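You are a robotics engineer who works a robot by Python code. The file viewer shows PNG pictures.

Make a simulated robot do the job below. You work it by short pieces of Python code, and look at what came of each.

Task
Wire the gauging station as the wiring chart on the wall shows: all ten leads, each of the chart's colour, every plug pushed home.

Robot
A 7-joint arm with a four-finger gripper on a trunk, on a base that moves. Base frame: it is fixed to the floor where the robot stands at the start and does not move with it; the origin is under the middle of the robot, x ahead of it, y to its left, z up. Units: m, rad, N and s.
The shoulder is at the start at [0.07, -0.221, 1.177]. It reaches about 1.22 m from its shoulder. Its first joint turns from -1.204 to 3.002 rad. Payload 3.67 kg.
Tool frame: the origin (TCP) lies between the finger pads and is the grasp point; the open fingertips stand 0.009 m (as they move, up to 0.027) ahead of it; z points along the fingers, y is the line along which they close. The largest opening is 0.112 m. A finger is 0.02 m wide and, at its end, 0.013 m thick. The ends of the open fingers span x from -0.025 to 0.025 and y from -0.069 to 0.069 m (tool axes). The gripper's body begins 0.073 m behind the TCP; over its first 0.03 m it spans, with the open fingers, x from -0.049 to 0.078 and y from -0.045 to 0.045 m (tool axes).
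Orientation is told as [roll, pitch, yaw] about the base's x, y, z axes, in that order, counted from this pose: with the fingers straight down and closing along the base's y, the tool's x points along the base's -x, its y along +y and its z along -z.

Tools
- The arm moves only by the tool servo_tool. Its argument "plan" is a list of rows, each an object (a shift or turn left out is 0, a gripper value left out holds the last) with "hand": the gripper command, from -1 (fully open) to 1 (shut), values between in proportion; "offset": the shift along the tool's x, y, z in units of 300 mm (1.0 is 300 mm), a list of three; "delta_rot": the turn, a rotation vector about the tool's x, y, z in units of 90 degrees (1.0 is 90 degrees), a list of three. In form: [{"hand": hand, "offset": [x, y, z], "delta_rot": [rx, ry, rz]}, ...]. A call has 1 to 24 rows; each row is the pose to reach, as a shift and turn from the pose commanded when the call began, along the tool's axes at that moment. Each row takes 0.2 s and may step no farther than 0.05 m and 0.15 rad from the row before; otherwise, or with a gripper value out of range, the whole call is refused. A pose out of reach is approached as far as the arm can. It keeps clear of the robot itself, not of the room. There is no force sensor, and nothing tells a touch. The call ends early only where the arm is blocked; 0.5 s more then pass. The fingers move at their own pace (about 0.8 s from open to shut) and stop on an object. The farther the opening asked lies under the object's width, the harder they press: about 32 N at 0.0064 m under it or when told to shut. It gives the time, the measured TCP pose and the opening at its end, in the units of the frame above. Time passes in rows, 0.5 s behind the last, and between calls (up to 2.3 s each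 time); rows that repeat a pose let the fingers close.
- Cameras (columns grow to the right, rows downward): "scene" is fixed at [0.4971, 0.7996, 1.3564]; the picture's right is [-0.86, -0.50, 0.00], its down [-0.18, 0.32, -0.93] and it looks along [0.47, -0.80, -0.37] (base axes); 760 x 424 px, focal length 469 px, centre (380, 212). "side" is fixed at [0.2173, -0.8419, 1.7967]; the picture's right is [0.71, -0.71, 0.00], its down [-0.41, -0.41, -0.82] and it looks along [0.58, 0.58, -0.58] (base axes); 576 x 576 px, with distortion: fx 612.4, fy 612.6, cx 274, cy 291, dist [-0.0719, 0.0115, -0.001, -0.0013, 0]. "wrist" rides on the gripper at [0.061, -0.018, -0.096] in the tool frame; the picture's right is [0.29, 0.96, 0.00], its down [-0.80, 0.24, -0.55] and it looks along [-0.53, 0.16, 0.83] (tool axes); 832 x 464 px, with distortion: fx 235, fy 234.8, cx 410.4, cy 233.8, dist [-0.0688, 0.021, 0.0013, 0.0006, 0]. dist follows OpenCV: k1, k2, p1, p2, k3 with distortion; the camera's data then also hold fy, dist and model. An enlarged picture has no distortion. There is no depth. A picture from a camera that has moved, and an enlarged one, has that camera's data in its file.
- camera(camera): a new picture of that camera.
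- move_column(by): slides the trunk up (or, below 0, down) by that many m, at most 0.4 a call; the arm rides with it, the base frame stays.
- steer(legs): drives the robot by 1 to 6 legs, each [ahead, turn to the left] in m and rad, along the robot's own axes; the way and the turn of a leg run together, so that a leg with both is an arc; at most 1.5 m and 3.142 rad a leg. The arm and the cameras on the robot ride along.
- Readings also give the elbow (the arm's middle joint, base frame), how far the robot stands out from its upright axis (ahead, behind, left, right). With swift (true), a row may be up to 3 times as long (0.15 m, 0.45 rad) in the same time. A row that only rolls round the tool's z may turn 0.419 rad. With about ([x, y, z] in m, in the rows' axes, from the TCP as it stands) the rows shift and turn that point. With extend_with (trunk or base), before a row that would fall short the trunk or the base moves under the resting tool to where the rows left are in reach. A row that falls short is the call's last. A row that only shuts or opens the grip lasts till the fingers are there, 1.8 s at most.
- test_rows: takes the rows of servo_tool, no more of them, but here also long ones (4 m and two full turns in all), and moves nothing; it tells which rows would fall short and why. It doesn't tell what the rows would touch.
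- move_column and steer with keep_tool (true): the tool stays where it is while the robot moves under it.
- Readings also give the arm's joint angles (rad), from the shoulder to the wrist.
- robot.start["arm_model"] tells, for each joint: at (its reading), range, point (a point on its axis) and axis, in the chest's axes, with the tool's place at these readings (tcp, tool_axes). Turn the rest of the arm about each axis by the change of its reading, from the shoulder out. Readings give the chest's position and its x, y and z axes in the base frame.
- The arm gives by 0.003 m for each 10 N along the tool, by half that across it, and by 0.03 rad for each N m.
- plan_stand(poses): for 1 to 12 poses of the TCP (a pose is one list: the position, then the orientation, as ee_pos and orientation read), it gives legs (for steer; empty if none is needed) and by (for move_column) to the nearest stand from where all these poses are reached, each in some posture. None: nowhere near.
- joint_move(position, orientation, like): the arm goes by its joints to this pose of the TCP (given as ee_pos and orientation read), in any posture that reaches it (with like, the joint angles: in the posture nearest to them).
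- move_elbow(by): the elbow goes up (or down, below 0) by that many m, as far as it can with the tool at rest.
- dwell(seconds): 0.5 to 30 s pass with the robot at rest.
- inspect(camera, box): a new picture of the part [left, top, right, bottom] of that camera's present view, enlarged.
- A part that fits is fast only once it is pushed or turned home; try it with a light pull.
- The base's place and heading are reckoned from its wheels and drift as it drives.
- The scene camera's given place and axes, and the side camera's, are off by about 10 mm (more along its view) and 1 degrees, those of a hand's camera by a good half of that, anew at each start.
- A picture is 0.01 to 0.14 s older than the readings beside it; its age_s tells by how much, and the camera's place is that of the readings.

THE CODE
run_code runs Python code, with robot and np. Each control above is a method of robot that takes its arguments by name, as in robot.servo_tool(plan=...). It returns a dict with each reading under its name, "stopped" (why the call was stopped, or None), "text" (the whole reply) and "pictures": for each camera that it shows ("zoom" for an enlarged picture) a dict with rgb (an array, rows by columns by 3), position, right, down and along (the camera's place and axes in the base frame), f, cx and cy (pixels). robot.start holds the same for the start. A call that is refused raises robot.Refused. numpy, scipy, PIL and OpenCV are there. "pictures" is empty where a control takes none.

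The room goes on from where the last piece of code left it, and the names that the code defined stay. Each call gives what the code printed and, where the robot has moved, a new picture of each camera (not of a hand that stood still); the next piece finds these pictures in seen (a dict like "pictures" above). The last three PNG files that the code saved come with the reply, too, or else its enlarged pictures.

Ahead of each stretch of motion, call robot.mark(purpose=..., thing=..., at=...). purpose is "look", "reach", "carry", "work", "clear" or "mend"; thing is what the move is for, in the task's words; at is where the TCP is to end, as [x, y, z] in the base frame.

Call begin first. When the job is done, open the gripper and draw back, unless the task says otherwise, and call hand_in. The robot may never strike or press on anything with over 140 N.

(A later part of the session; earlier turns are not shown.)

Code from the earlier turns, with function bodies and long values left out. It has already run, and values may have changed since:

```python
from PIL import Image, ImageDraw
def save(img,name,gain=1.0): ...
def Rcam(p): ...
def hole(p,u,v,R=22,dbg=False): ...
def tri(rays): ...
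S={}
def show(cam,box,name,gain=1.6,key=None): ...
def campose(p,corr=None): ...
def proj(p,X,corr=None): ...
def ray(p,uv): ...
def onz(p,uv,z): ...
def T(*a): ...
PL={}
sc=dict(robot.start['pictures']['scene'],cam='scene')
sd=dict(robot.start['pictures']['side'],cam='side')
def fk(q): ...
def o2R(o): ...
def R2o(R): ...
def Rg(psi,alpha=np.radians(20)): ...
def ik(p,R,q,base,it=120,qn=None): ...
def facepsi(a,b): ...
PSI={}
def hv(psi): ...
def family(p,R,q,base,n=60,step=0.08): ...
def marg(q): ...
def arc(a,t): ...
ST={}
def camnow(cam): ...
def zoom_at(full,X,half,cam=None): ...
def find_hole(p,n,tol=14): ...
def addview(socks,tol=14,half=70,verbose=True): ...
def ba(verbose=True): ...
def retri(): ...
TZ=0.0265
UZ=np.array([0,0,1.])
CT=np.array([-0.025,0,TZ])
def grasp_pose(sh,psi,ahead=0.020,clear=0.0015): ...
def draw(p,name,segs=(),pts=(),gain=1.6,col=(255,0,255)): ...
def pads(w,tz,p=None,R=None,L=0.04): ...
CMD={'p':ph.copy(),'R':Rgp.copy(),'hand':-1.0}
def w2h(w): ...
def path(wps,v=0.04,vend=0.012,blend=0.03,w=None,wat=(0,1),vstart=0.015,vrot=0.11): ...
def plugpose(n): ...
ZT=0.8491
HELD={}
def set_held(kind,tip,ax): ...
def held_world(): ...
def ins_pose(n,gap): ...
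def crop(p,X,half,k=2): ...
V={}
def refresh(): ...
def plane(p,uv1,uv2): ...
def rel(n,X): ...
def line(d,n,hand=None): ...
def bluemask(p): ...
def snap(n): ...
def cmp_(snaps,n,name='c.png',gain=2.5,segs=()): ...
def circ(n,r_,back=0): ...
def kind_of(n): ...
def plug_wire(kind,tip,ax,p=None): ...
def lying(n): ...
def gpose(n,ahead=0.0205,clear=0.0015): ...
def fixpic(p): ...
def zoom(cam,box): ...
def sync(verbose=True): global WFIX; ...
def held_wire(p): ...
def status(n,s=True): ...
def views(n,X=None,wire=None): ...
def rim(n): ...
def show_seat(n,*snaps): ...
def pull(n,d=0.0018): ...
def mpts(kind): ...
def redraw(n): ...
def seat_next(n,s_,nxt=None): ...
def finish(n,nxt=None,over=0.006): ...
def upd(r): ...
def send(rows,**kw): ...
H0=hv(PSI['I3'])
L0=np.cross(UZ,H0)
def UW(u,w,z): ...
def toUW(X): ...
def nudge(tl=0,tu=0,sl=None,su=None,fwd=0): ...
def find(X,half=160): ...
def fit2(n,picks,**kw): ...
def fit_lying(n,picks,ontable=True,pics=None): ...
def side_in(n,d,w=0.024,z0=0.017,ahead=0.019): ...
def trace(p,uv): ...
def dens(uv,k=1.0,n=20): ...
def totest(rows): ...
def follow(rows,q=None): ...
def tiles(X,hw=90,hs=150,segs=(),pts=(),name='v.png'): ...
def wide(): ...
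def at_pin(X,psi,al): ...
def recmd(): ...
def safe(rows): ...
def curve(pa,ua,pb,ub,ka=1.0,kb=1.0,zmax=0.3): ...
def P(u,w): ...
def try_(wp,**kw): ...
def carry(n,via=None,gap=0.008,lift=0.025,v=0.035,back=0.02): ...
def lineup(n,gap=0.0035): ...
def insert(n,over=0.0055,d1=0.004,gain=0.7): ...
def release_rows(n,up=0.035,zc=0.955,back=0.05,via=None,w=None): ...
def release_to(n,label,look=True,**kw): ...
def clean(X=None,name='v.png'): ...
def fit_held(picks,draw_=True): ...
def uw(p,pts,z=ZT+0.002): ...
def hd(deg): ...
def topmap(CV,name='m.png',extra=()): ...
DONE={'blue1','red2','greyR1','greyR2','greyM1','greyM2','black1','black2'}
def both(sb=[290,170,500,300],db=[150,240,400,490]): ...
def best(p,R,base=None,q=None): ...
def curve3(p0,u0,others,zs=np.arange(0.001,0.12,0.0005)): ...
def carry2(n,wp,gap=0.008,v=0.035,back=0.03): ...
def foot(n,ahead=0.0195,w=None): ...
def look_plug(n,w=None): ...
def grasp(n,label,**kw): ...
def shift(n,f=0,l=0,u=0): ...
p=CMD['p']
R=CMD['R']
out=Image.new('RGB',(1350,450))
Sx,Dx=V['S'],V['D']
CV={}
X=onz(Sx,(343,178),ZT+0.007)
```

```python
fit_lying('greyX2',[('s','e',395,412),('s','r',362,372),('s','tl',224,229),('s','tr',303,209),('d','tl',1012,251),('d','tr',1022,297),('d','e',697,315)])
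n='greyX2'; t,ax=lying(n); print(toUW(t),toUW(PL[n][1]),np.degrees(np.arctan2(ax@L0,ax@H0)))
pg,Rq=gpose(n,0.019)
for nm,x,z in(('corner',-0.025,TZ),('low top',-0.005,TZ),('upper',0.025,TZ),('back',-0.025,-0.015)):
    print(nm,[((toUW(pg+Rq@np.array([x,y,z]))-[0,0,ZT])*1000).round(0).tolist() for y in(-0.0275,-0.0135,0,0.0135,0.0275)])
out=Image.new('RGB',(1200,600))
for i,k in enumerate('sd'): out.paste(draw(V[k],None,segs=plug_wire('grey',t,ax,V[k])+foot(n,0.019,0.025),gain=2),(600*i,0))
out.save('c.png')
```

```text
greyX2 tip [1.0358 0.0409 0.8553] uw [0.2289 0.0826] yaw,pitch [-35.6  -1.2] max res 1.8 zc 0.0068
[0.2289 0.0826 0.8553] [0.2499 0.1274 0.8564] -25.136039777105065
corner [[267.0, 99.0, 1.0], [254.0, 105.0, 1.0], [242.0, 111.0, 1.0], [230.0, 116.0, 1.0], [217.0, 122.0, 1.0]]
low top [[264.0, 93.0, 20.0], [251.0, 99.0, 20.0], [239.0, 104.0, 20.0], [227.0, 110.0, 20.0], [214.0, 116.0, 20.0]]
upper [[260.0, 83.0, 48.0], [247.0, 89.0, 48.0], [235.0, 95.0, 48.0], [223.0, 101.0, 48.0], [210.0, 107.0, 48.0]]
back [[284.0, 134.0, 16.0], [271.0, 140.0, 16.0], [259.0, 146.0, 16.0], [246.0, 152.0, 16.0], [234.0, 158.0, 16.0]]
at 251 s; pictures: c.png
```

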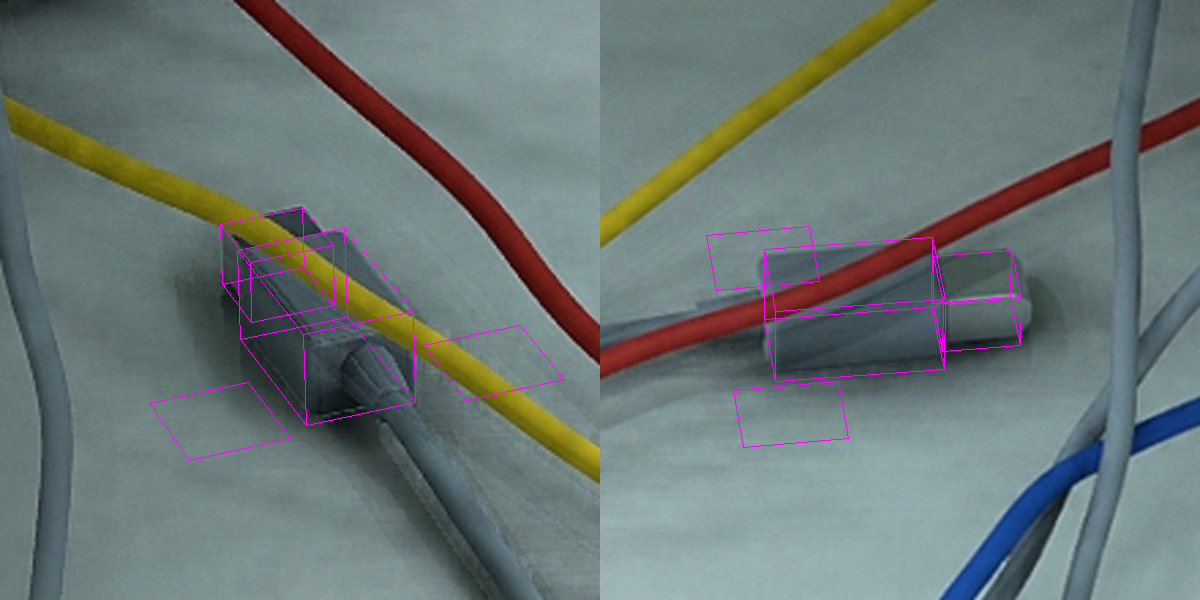

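```python
def at_corner(X,R): return X-R@CT,R
def release(label,wp,w=0.027,w2=None,target=None,v=0.04,nxt=None):
    "open, draw back off the plug, then go on through wp"
    hh=CMD['R'][:,2]*[1,1,0]; hh/=np.linalg.norm(hh); R1=CMD['R']; p1=CMD['p']-0.035*hh+0.018*UZ
    first=[(CMD['p'],R1,w2h(w))]; h0=CMD['hand']; CMD['hand']=w2h(w)
    rows=path([(p1,R1)]+wp,v=v,vend=0.01,blend=0.02,w=w2,wat=(0.6,1)); CMD['hand']=h0; safe(rows)
    robot.mark(purpose='clear',thing=HELD['label'],at=p1.tolist()); send(first+rows[:2])
    robot.mark(purpose='reach',thing=label,at=(wp[-1][0] if target is None else target).tolist()); send(rows[2:])
release('grey lead',[at_corner(UW(0.283,0.125,ZT+0.105),Rg(hd(-12))),at_corner(UW(0.284,0.128,ZT+0.075),Rq)],w2=0.002,target=pg)
both([250,215,470,360],[130,240,330,440]); V['W']=zoom('wrist',[200,40,620,340]); save(V['W']['rgb'],'c.png',1.8)
```

```text
t 252.7 w 0.0273 err [ 0.3 -0.7 -0. ] [ 1.  5. -3.] q [1.6 0.8 0.8 1.6 0.3 1.3 2.3] elz 1.3709
t 254.9 w 0.0 err [0.2 1.1 0.1] [-1.  3. -1.] q [1.5 0.6 0.9 1.5 0.6 1.7 2.4] elz 1.3304
at 255 s; pictures: scene, wrist, side, a.png, b.png, c.png
```

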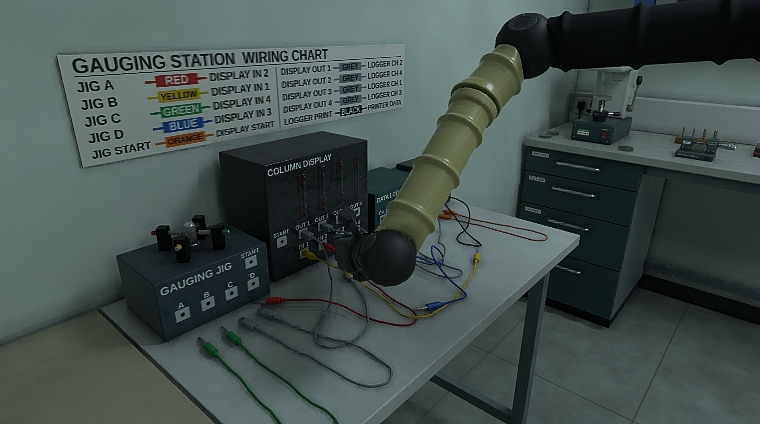

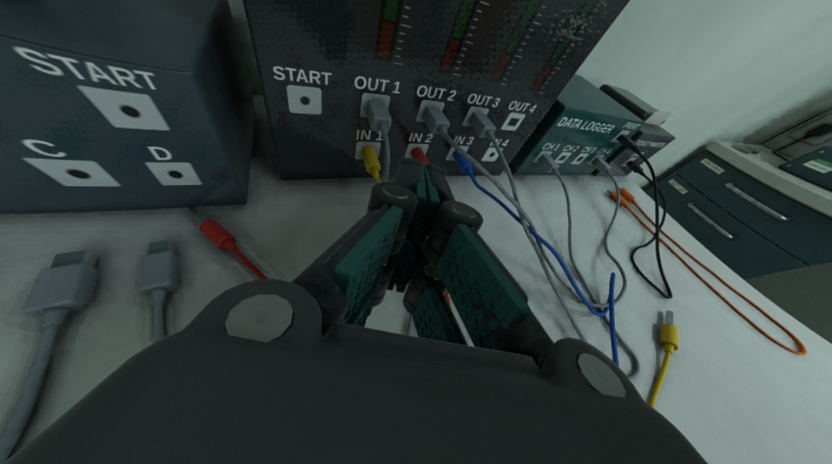

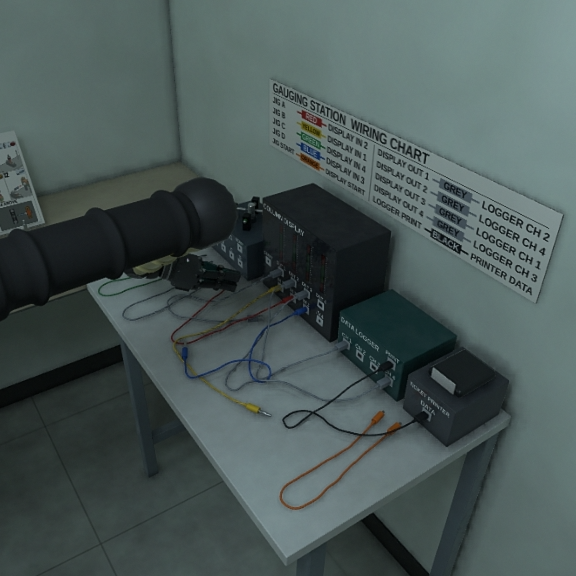

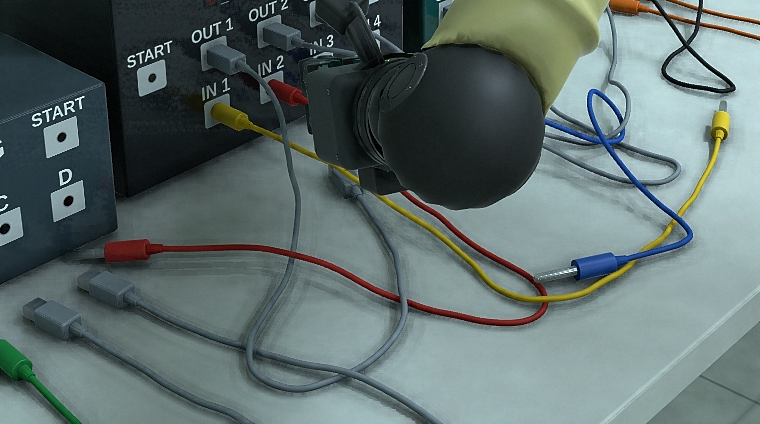

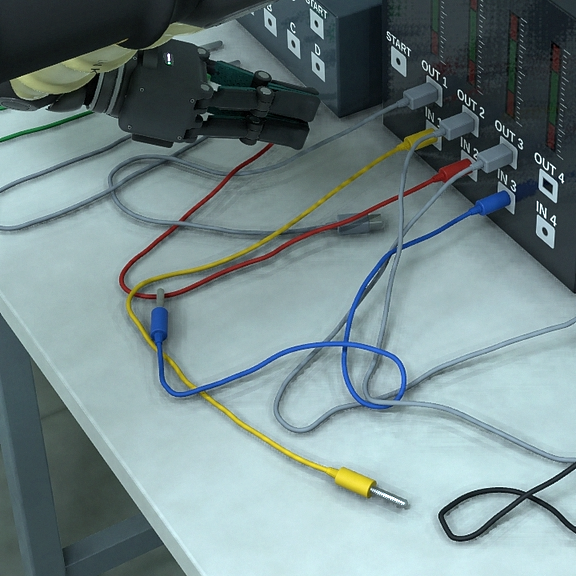

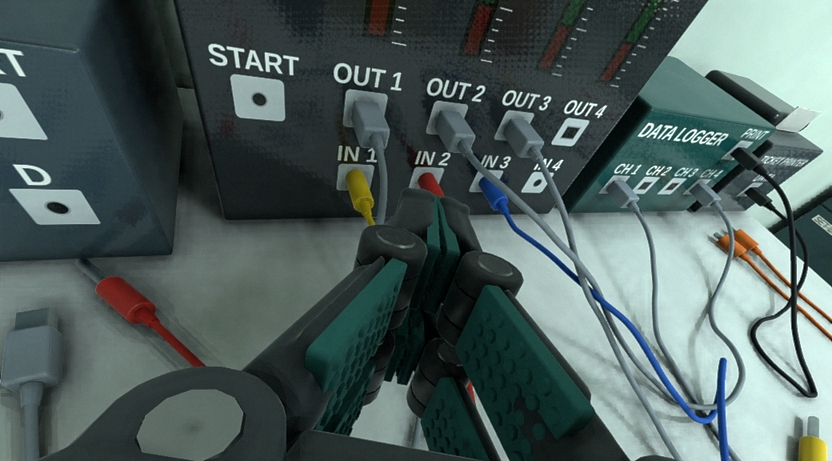

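```python
Sx,Dx=V['S'],V['D']
c=curve3(Sx,[(262,80),(280,110),(288,150),(297,190),(296,230),(288,275),(262,315),(250,350),(262,382),(300,388),(350,372),(390,340),(404,305),(398,265),(378,225)],[(Dx,[(398,104),(360,122),(320,143),(280,165),(240,174),(190,166),(150,158),(118,170),(110,188),(130,214),(180,226),(240,232),(290,234),(325,231)])],np.arange(0.001,0.1,0.0005))
print(c.round(0).astype(int).tolist())
```

```text
[[274, 55, 87, 1], [283, 83, 76, 1], [298, 106, 58, 1], [311, 128, 40, 1], [332, 149, 27, 1], [363, 174, 17, 0], [393, 182, 6, 0], [420, 200, 3, 0], [434, 226, 1, 1], [423, 247, 1, 0], [393, 258, 1, 0], [364, 264, 10, 0], [364, 275, 40, 0], [357, 264, 60, 0], [336, 228, 64, 0]]
at 255 s; pictures: none, as the robot has not moved
```

```python
rows=path([at_corner(UW(0.283,0.128,ZT+0.017),Rq),(pg+0.0155*UZ,Rq)],v=0.015,vstart=0.01,vend=0.007,blend=0.006,w=0.025,wat=(0.68,1))
send(safe(rows)); look_plug('greyX2',w=0.025)
```

```text
t 256.7 w 0.0248 err [-0.4  1.4  2. ] [-3. -1. -1.] q [1.4 0.7 0.9 1.4 0.5 1.6 2.4] elz 1.3009
  pnp ['O4', 'C3'] [ 0.3 -1.1  1.1  0.4 -0.3  0.3] res 0.8 true-cmd [-0.9  1.2  1.6]
at 257 s; pictures: scene, wrist, side, v.png
```

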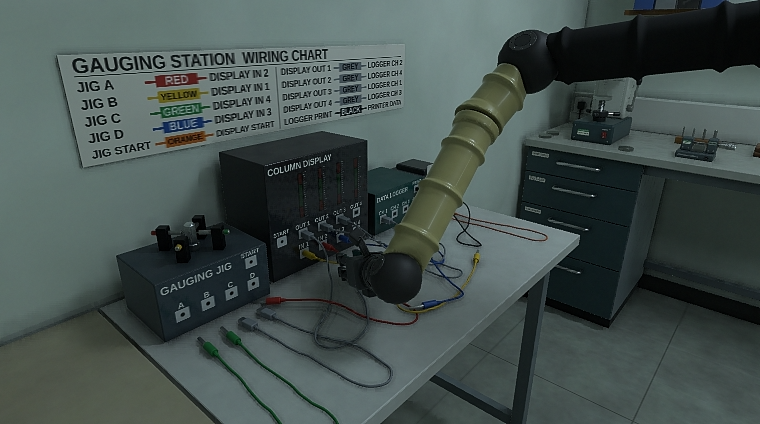

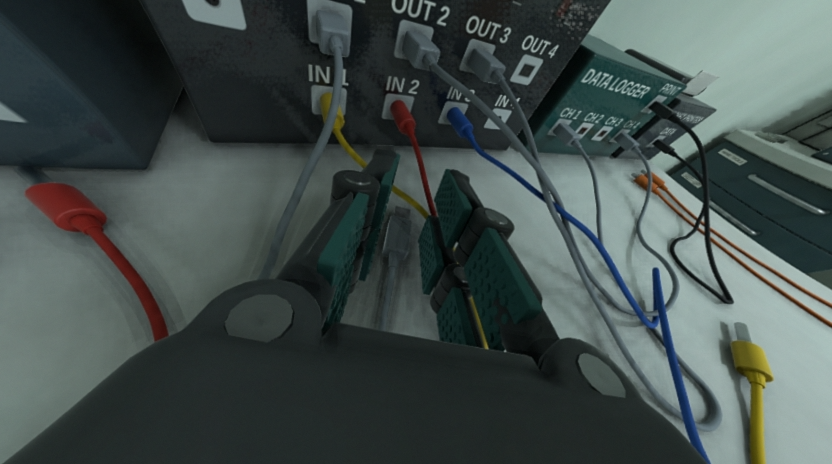

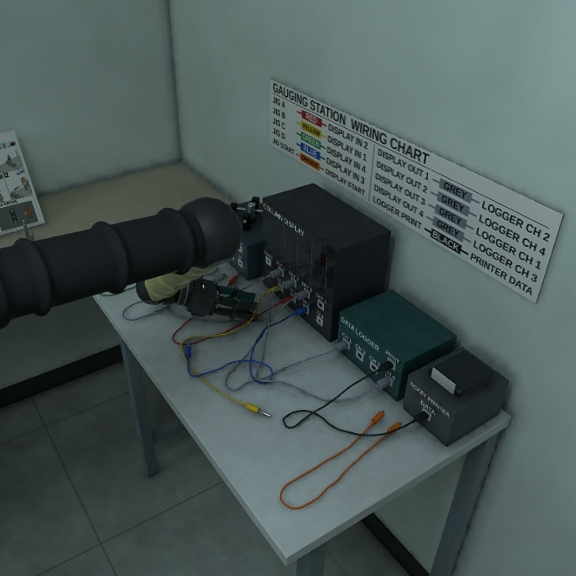

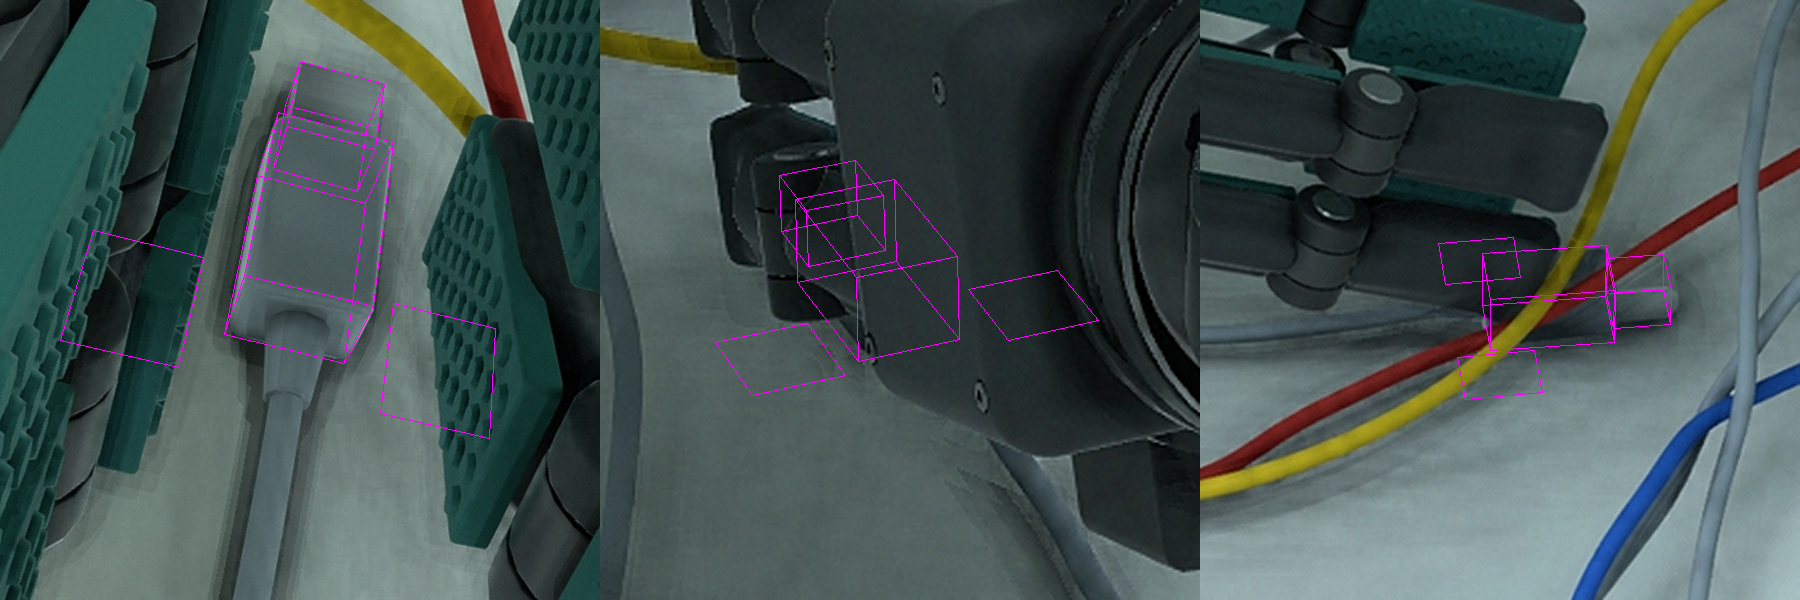

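```python
grasp('greyX2','grey lead',ahead=0.019,clear=0.0012); clean()
```

```text
t 258.4 w 0.0162 err [1.  0.4 0.1] [-3. -0. -2.] q [1.4 0.6 0.9 1.4 0.5 1.6 2.4] elz 1.2883
  pnp ['O4', 'I4', 'C3'] [-0.4  0.   0.7 -0.1 -0.  -0.8] res 0.7 true-cmd [ 0.1 -0.6  0.6]
  held {'kind': 'grey', 'tip': array([-0.0101,  0.    ,  0.0525]), 'ax': array([0.3189, 0.    , 0.9478]), 'label': 'grey lead'}
  pnp ['O4', 'I4', 'C3'] [-0.5  0.1  0.8 -0.1 -0.  -0.7] res 0.7 true-cmd [ 0.1 -0.5  0.7]
at 258 s; pictures: scene, wrist, side, v.png
```

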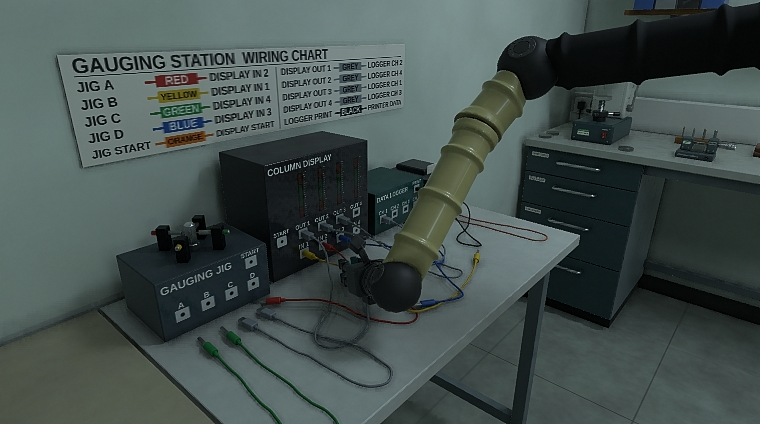

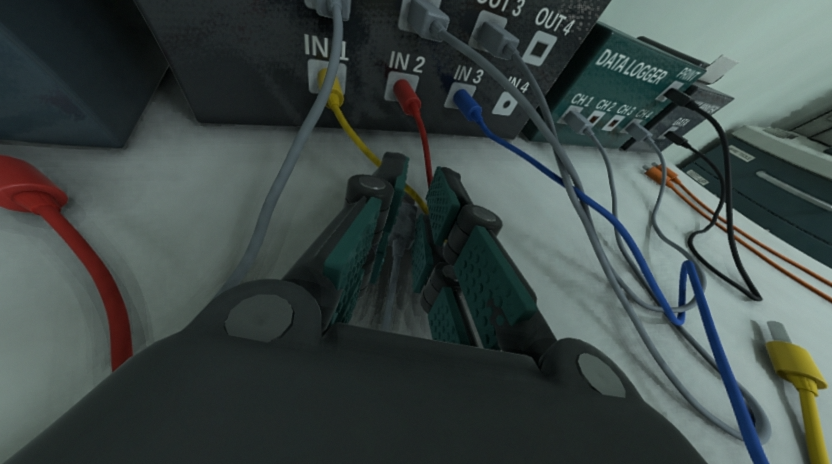

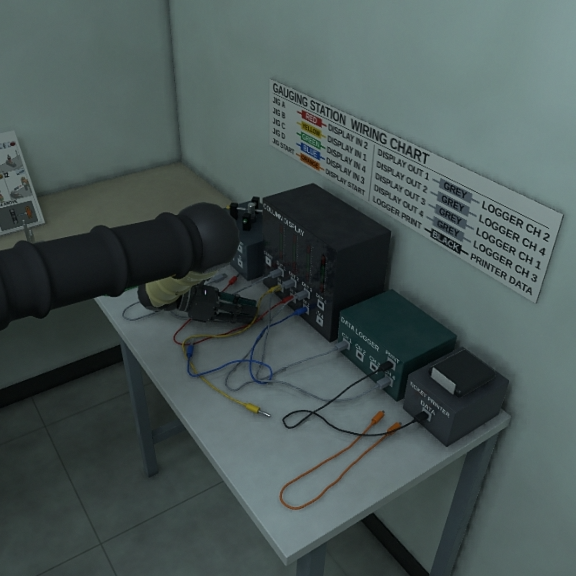

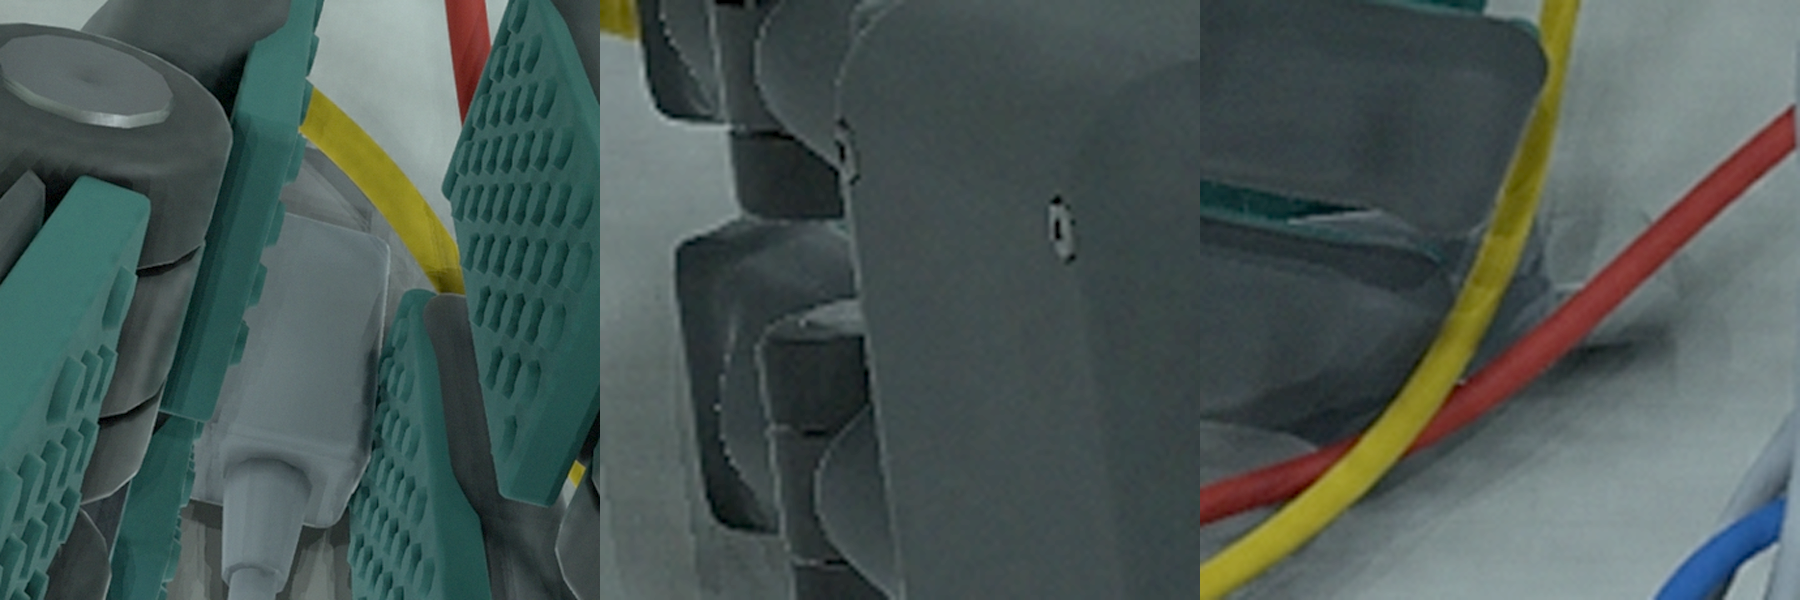

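```python
DONE.add('greyX2')
wp=[at_corner(UW(0.252,0.128,ZT+0.010),Rq),at_corner(UW(0.285,0.175,ZT+0.02),Rq),at_corner(UW(0.28,0.25,ZT+0.085),Rg(hd(-15))),at_corner(UW(0.15,0.30,ZT+0.11),Rg(hd(-10)))]
pi_,Ri=ins_pose('C2',0.008)
robot.mark(purpose='carry',thing='grey lead',at=pi_.tolist())
send(safe(path(wp,v=0.03,vend=0.012,blend=0.015)))
both([230,210,520,400],[90,230,330,470])
```

```text
t 261.7 w 0.0162 err [-0.5 -0.4  0.2] [-1.  3. -3.] q [1.6 0.9 0.7 2.2 0.3 1.9 2.5] elz 1.3686
at 262 s; pictures: scene, wrist, side, a.png, b.png
```

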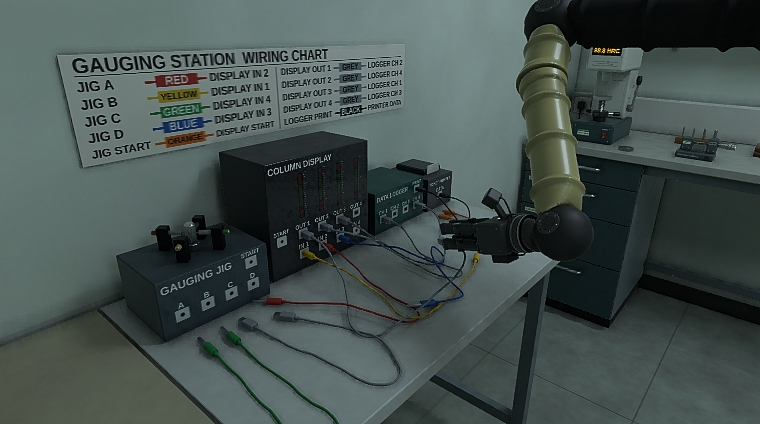

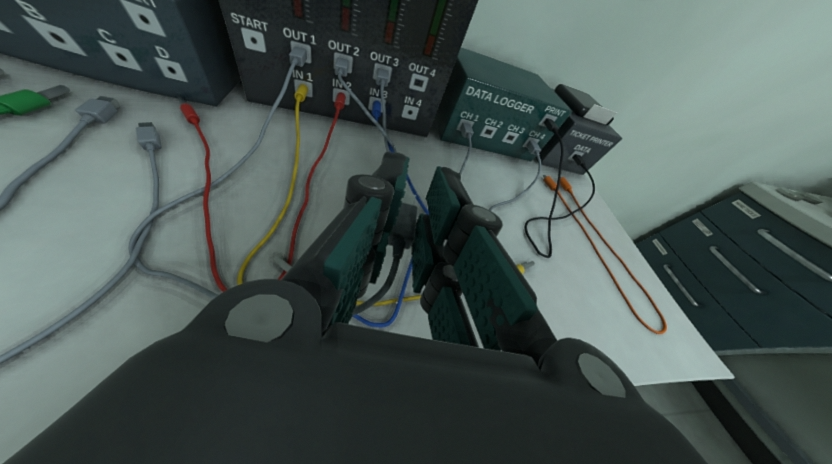

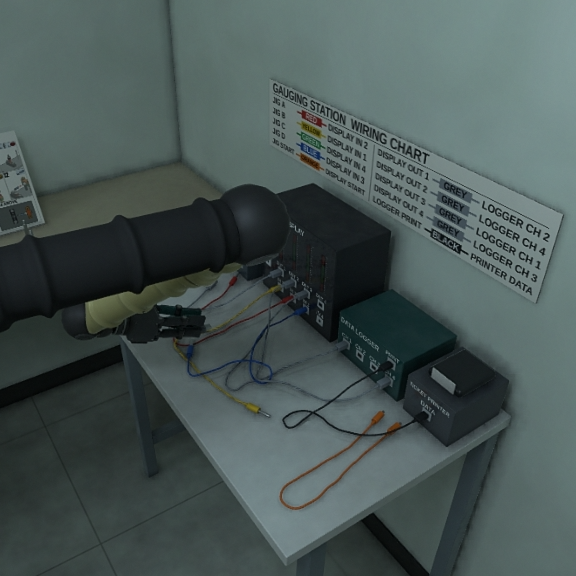

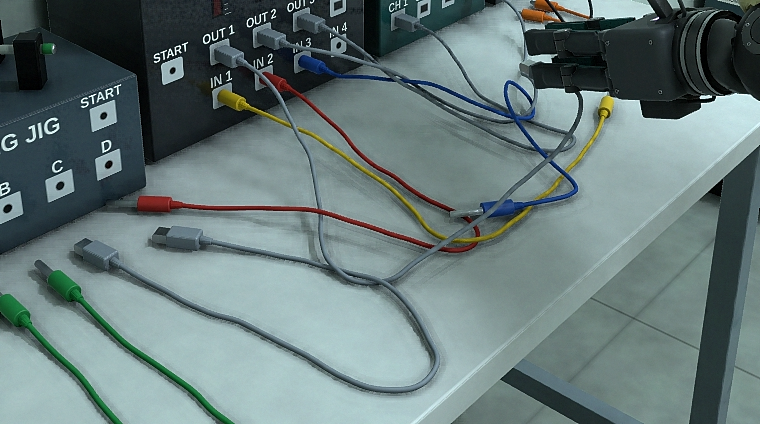

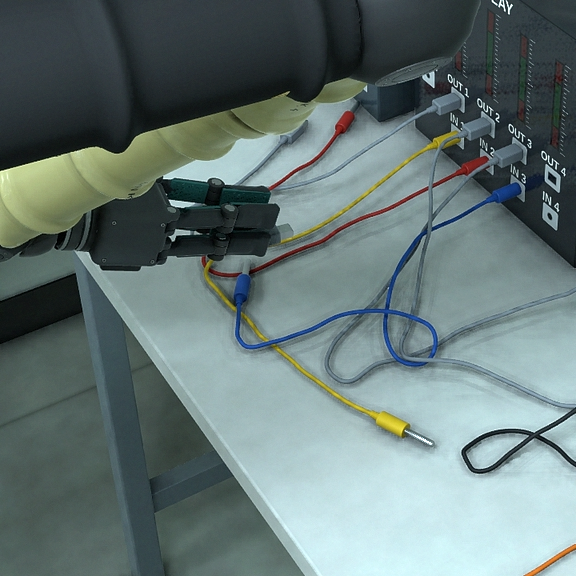

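```python
clean(X=ST['p']+ST['R']@np.array([-0.015,0,0.025]))
```

```text
pnp ['O4', 'I4', 'DS', 'JS', 'JD'] [ 0.8  0.1  0.9 -0.2 -0.3  0.2] res 0.6 true-cmd [-0.9  0.8  0.7]
at 262 s; pictures: v.png
```

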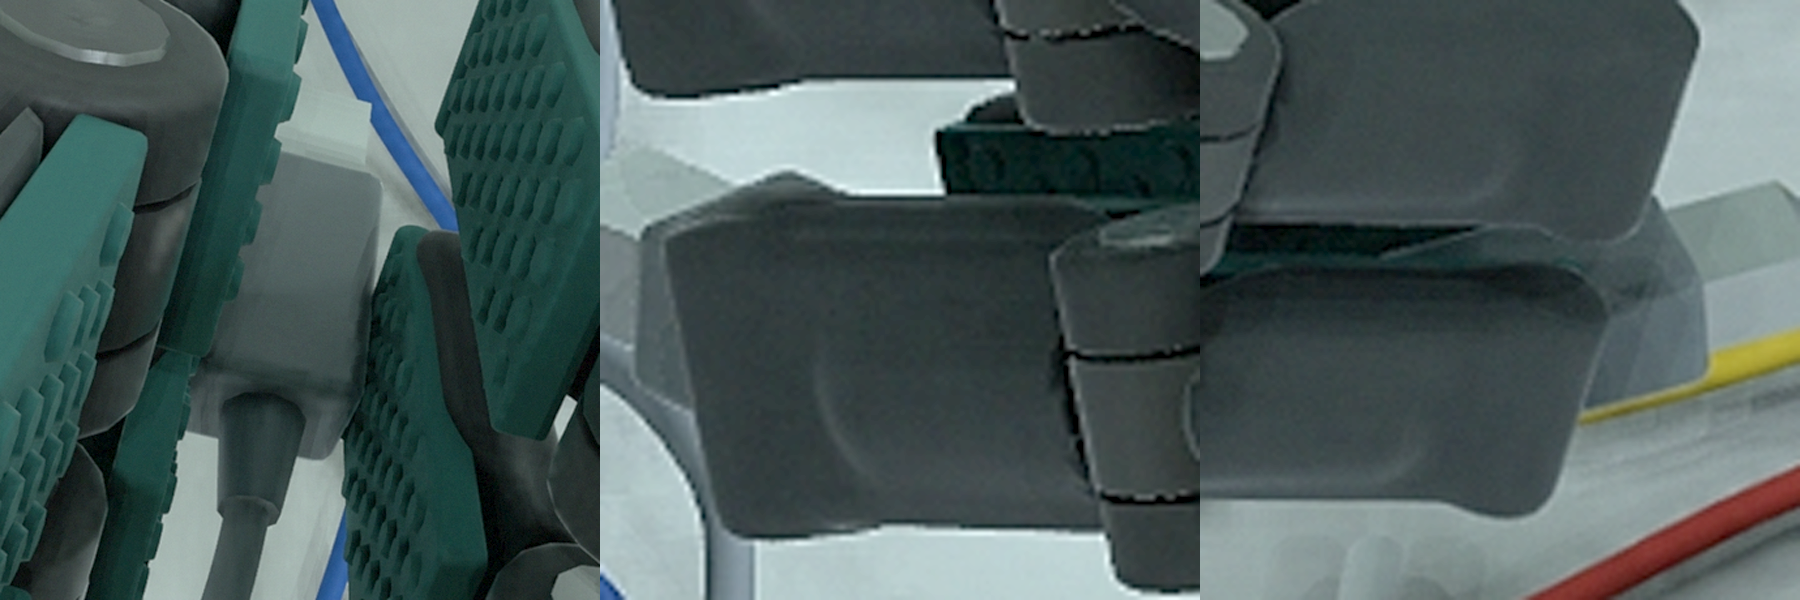

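```python
def overlay():
    f=sync(); tip,ax=held_world(); X=tip-0.016*ax
    V['w']=crop(zoom_at(f,X,80),X,230,600/460); V['s']=crop(zoom_at(sc,X,64),X,60,5); V['d']=crop(zoom_at(sd,X,48),X,100,3)
    out=Image.new('RGB',(1800,600))
    for i,c in enumerate('wsd'): out.paste(draw(V[c],None,segs=held_wire(V[c]),gain=2.2),(600*i,0))
    out.save('v.png')
overlay()
```

```text
pnp ['O4', 'I4', 'DS', 'JS', 'JD'] [ 0.8  0.1  0.9 -0.2 -0.3  0.2] res 0.7 true-cmd [-0.9  0.8  0.7]
at 262 s; pictures: v.png
```

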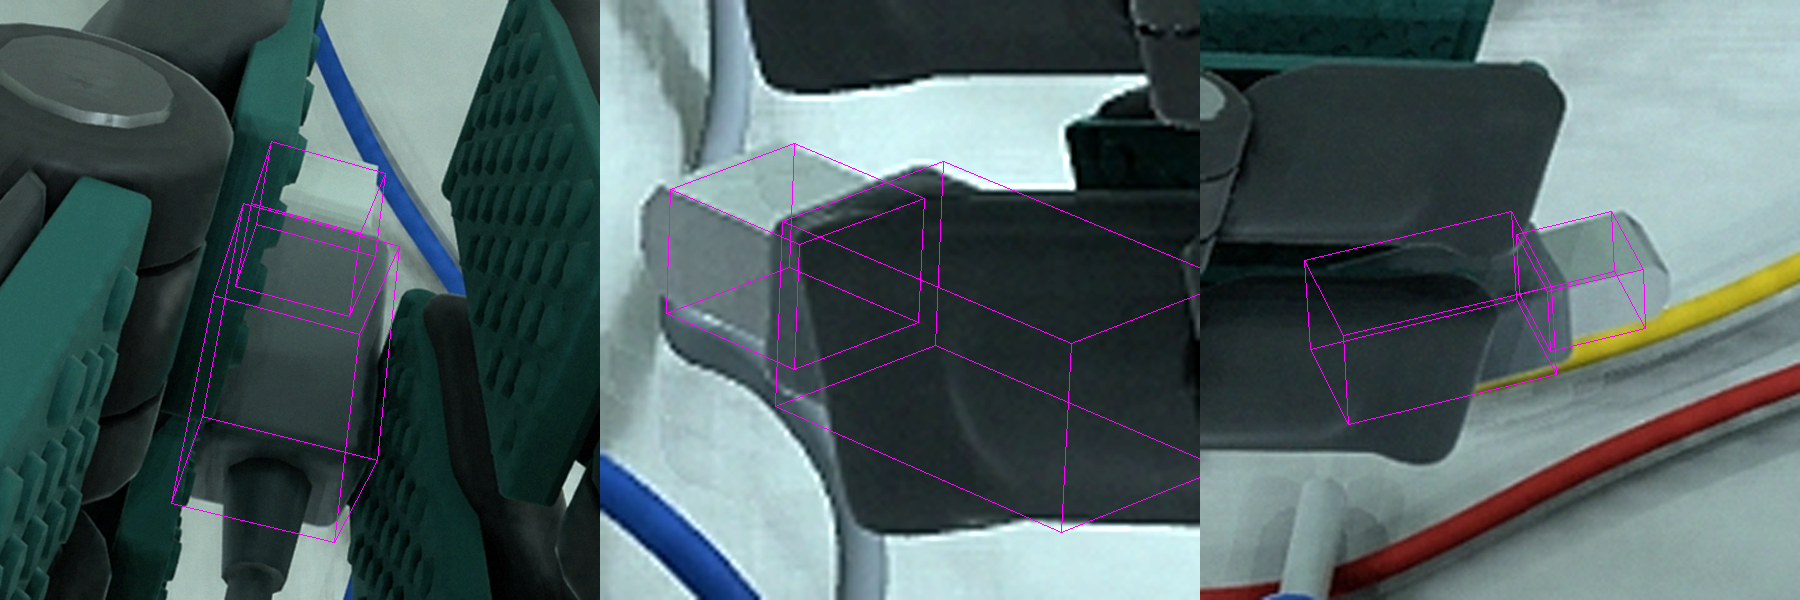

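```python
nudge(fwd=1.3)
pi_,Ri=ins_pose('C2',0.008)
robot.mark(purpose='carry',thing='grey lead',at=pi_.tolist())
send(safe(path([at_corner(UW(0.03,0.22,ZT+0.10),Ri),at_corner(UW(-0.03,0.13,ZT+0.07),Ri)],v=0.025,vend=0.012,blend=0.02)))
both([230,210,520,400],[90,230,330,470])
```

```text
t 264.6 w 0.0162 err [ 0.3 -0.1 -0.5] [4. 4. 4.] q [ 1.8  1.3  0.4  2.  -0.2  1.3  2.4] elz 1.3832
at 265 s; pictures: scene, wrist, side, a.png, b.png
```

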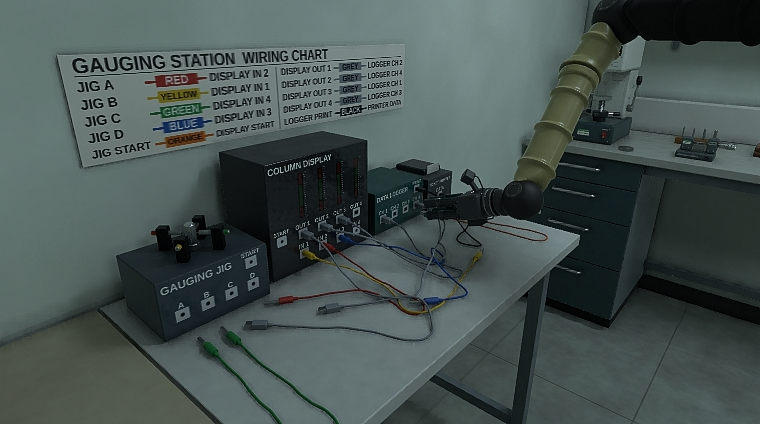

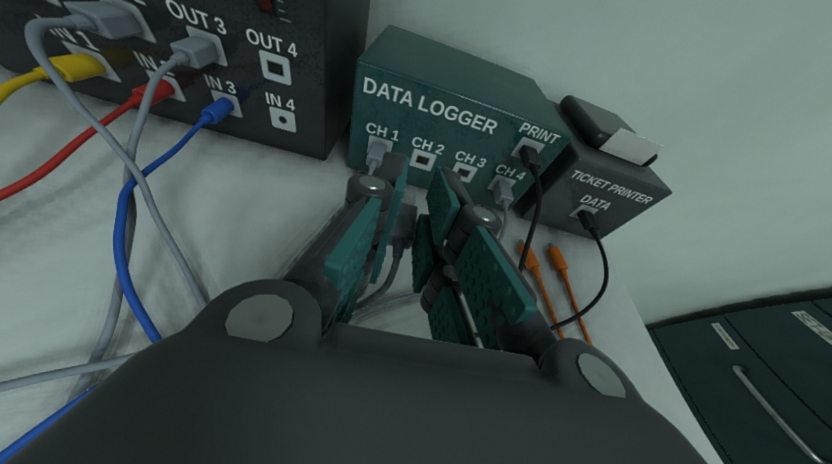

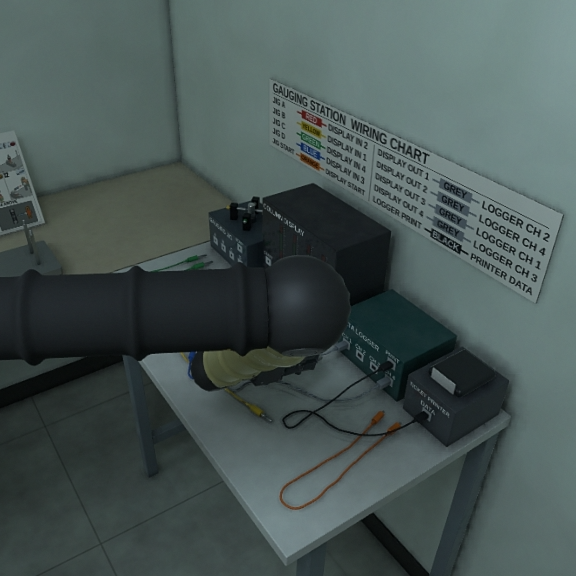

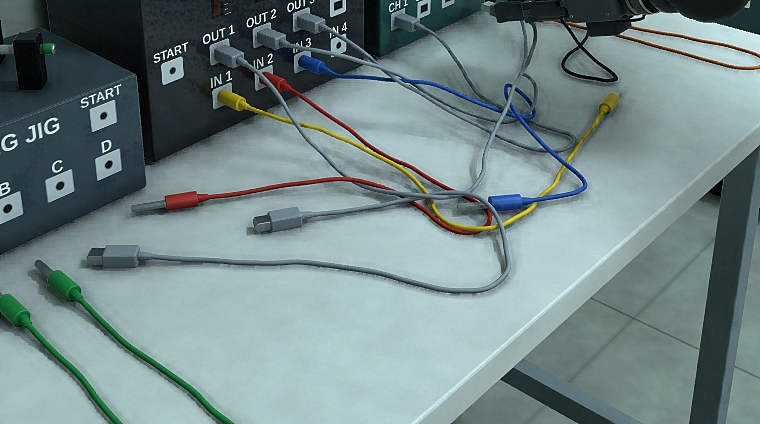

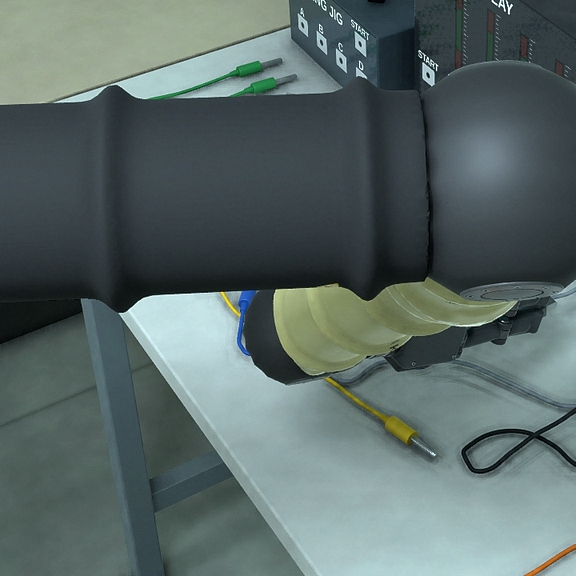

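```python
carry2('C2',[],v=0.025,back=0.025)
```

```text
t 266.8 w 0.0162 err [ 0.2 -0.7 -0.3] [3. 2. 0.] q [ 1.8  1.2  0.4  1.7 -0.1  1.1  2.5] elz 1.3833
  pnp ['I4'] [-0.1  1.   0.7  0.1 -0.1  0.1] res 0.1 true-cmd [-0.5  0.4 -0.1]
  tip in,left,up mm [-8.6  0.5 -0.2] axis left,up deg [ 0.2 -0.1] lag [-0.5  0.3 -0.1]
at 267 s; pictures: scene, wrist, side, v.png
```

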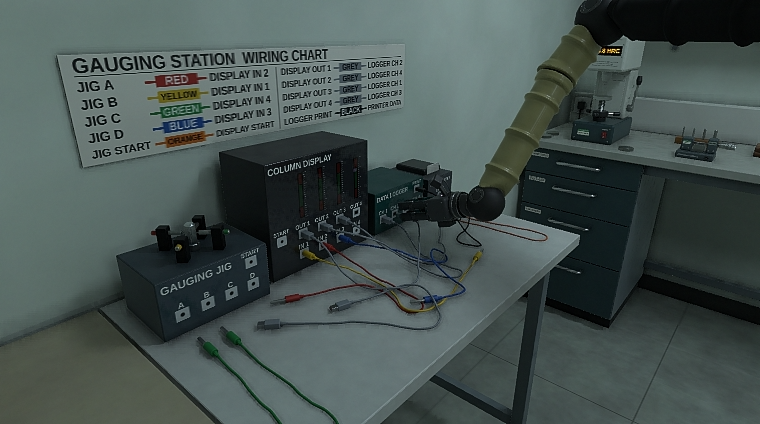

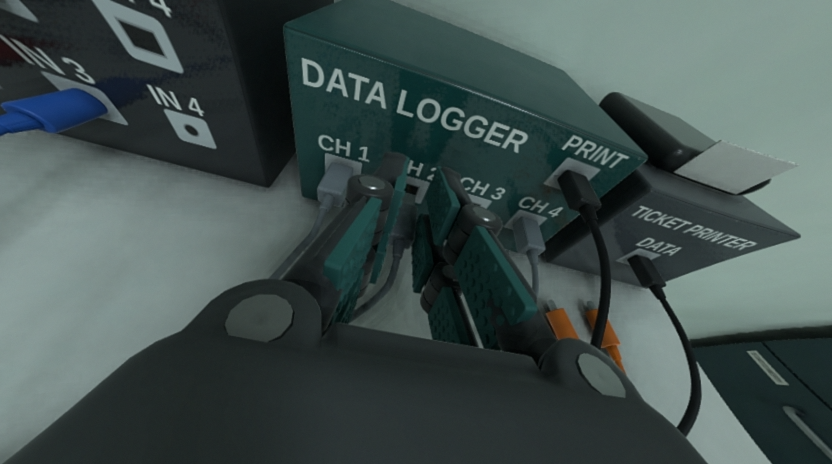

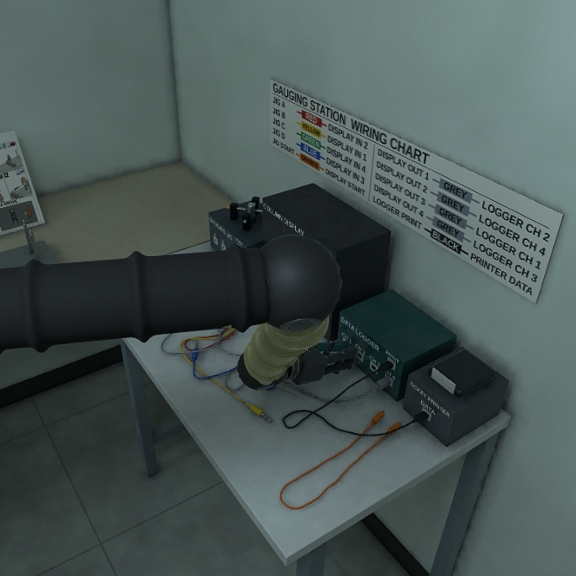

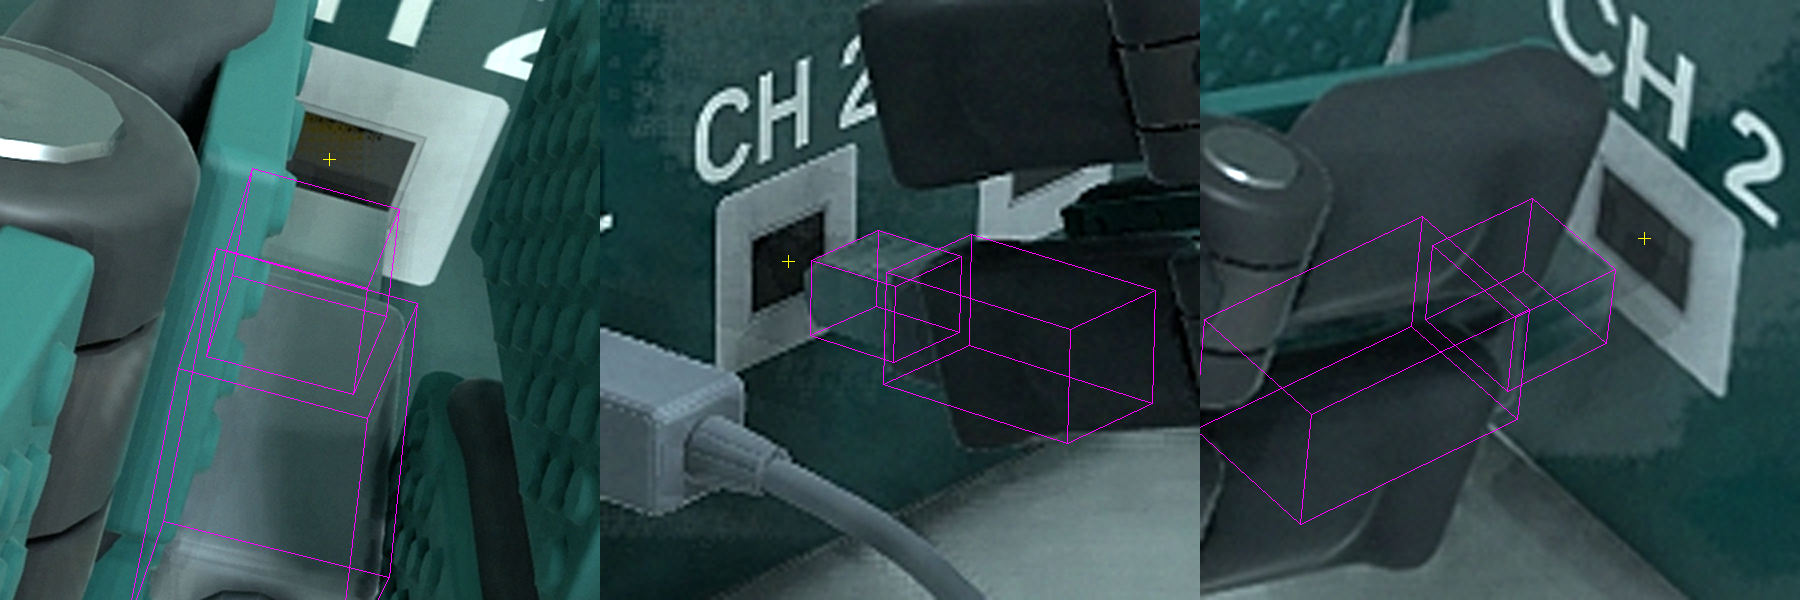

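```python
nudge(tl=0.5,fwd=-0.4)
finish('C2',over=0.0064)
both([215,230,500,400],[90,230,330,470])
```

```text
t 267.7 w 0.0162 err [-0.9 -0.5 -1.2] [ 4. 12.  2.] q [ 1.8  1.2  0.4  1.7 -0.1  1.1  2.5] elz 1.38
  pnp ['I4'] [ 0.   0.4  0.4  0.1 -0.1  0. ] res 0.0 true-cmd [-2.6 -0.1  0.2]
  tip in,left,up mm [ 1.8 -0.7 -0. ] axis left,up deg [ 0.2 -0.6] lag [-2.6 -0.5  0.2]
t 268.8 w 0.0162 err [-5.8  0.5  0.3] [ 5. 20.  1.] q [ 1.8  1.2  0.5  1.7 -0.1  1.1  2.5] elz 1.3839
  pnp ['I4'] [-0.7  1.8  0.2  0.1  0.   0.2] res 0.1 true-cmd [-6.9  1.4  0.3]
  tip in,left,up mm [11.4 -0.  -0.5] axis left,up deg [ 0.2 -1.2] lag [-7.   0.1  0.3]
t 270.6 w 0.0162 err [ 2.9 -1.  -0.2] [4. 7. 2.] q [ 1.8  1.2  0.5  1.7 -0.1  1.1  2.5] elz 1.3839
  pnp ['I4'] [ 0.1  0.4  0.5  0.1 -0.1  0. ] res 0.0 true-cmd [ 2.  -0.3 -0.2]
  tip in,left,up mm [11.6 -0.  -0.4] axis left,up deg [ 0.2 -0.5] lag [ 2.   0.1 -0.2]
at 271 s; pictures: scene, wrist, side, c.png, a.png, b.png
```

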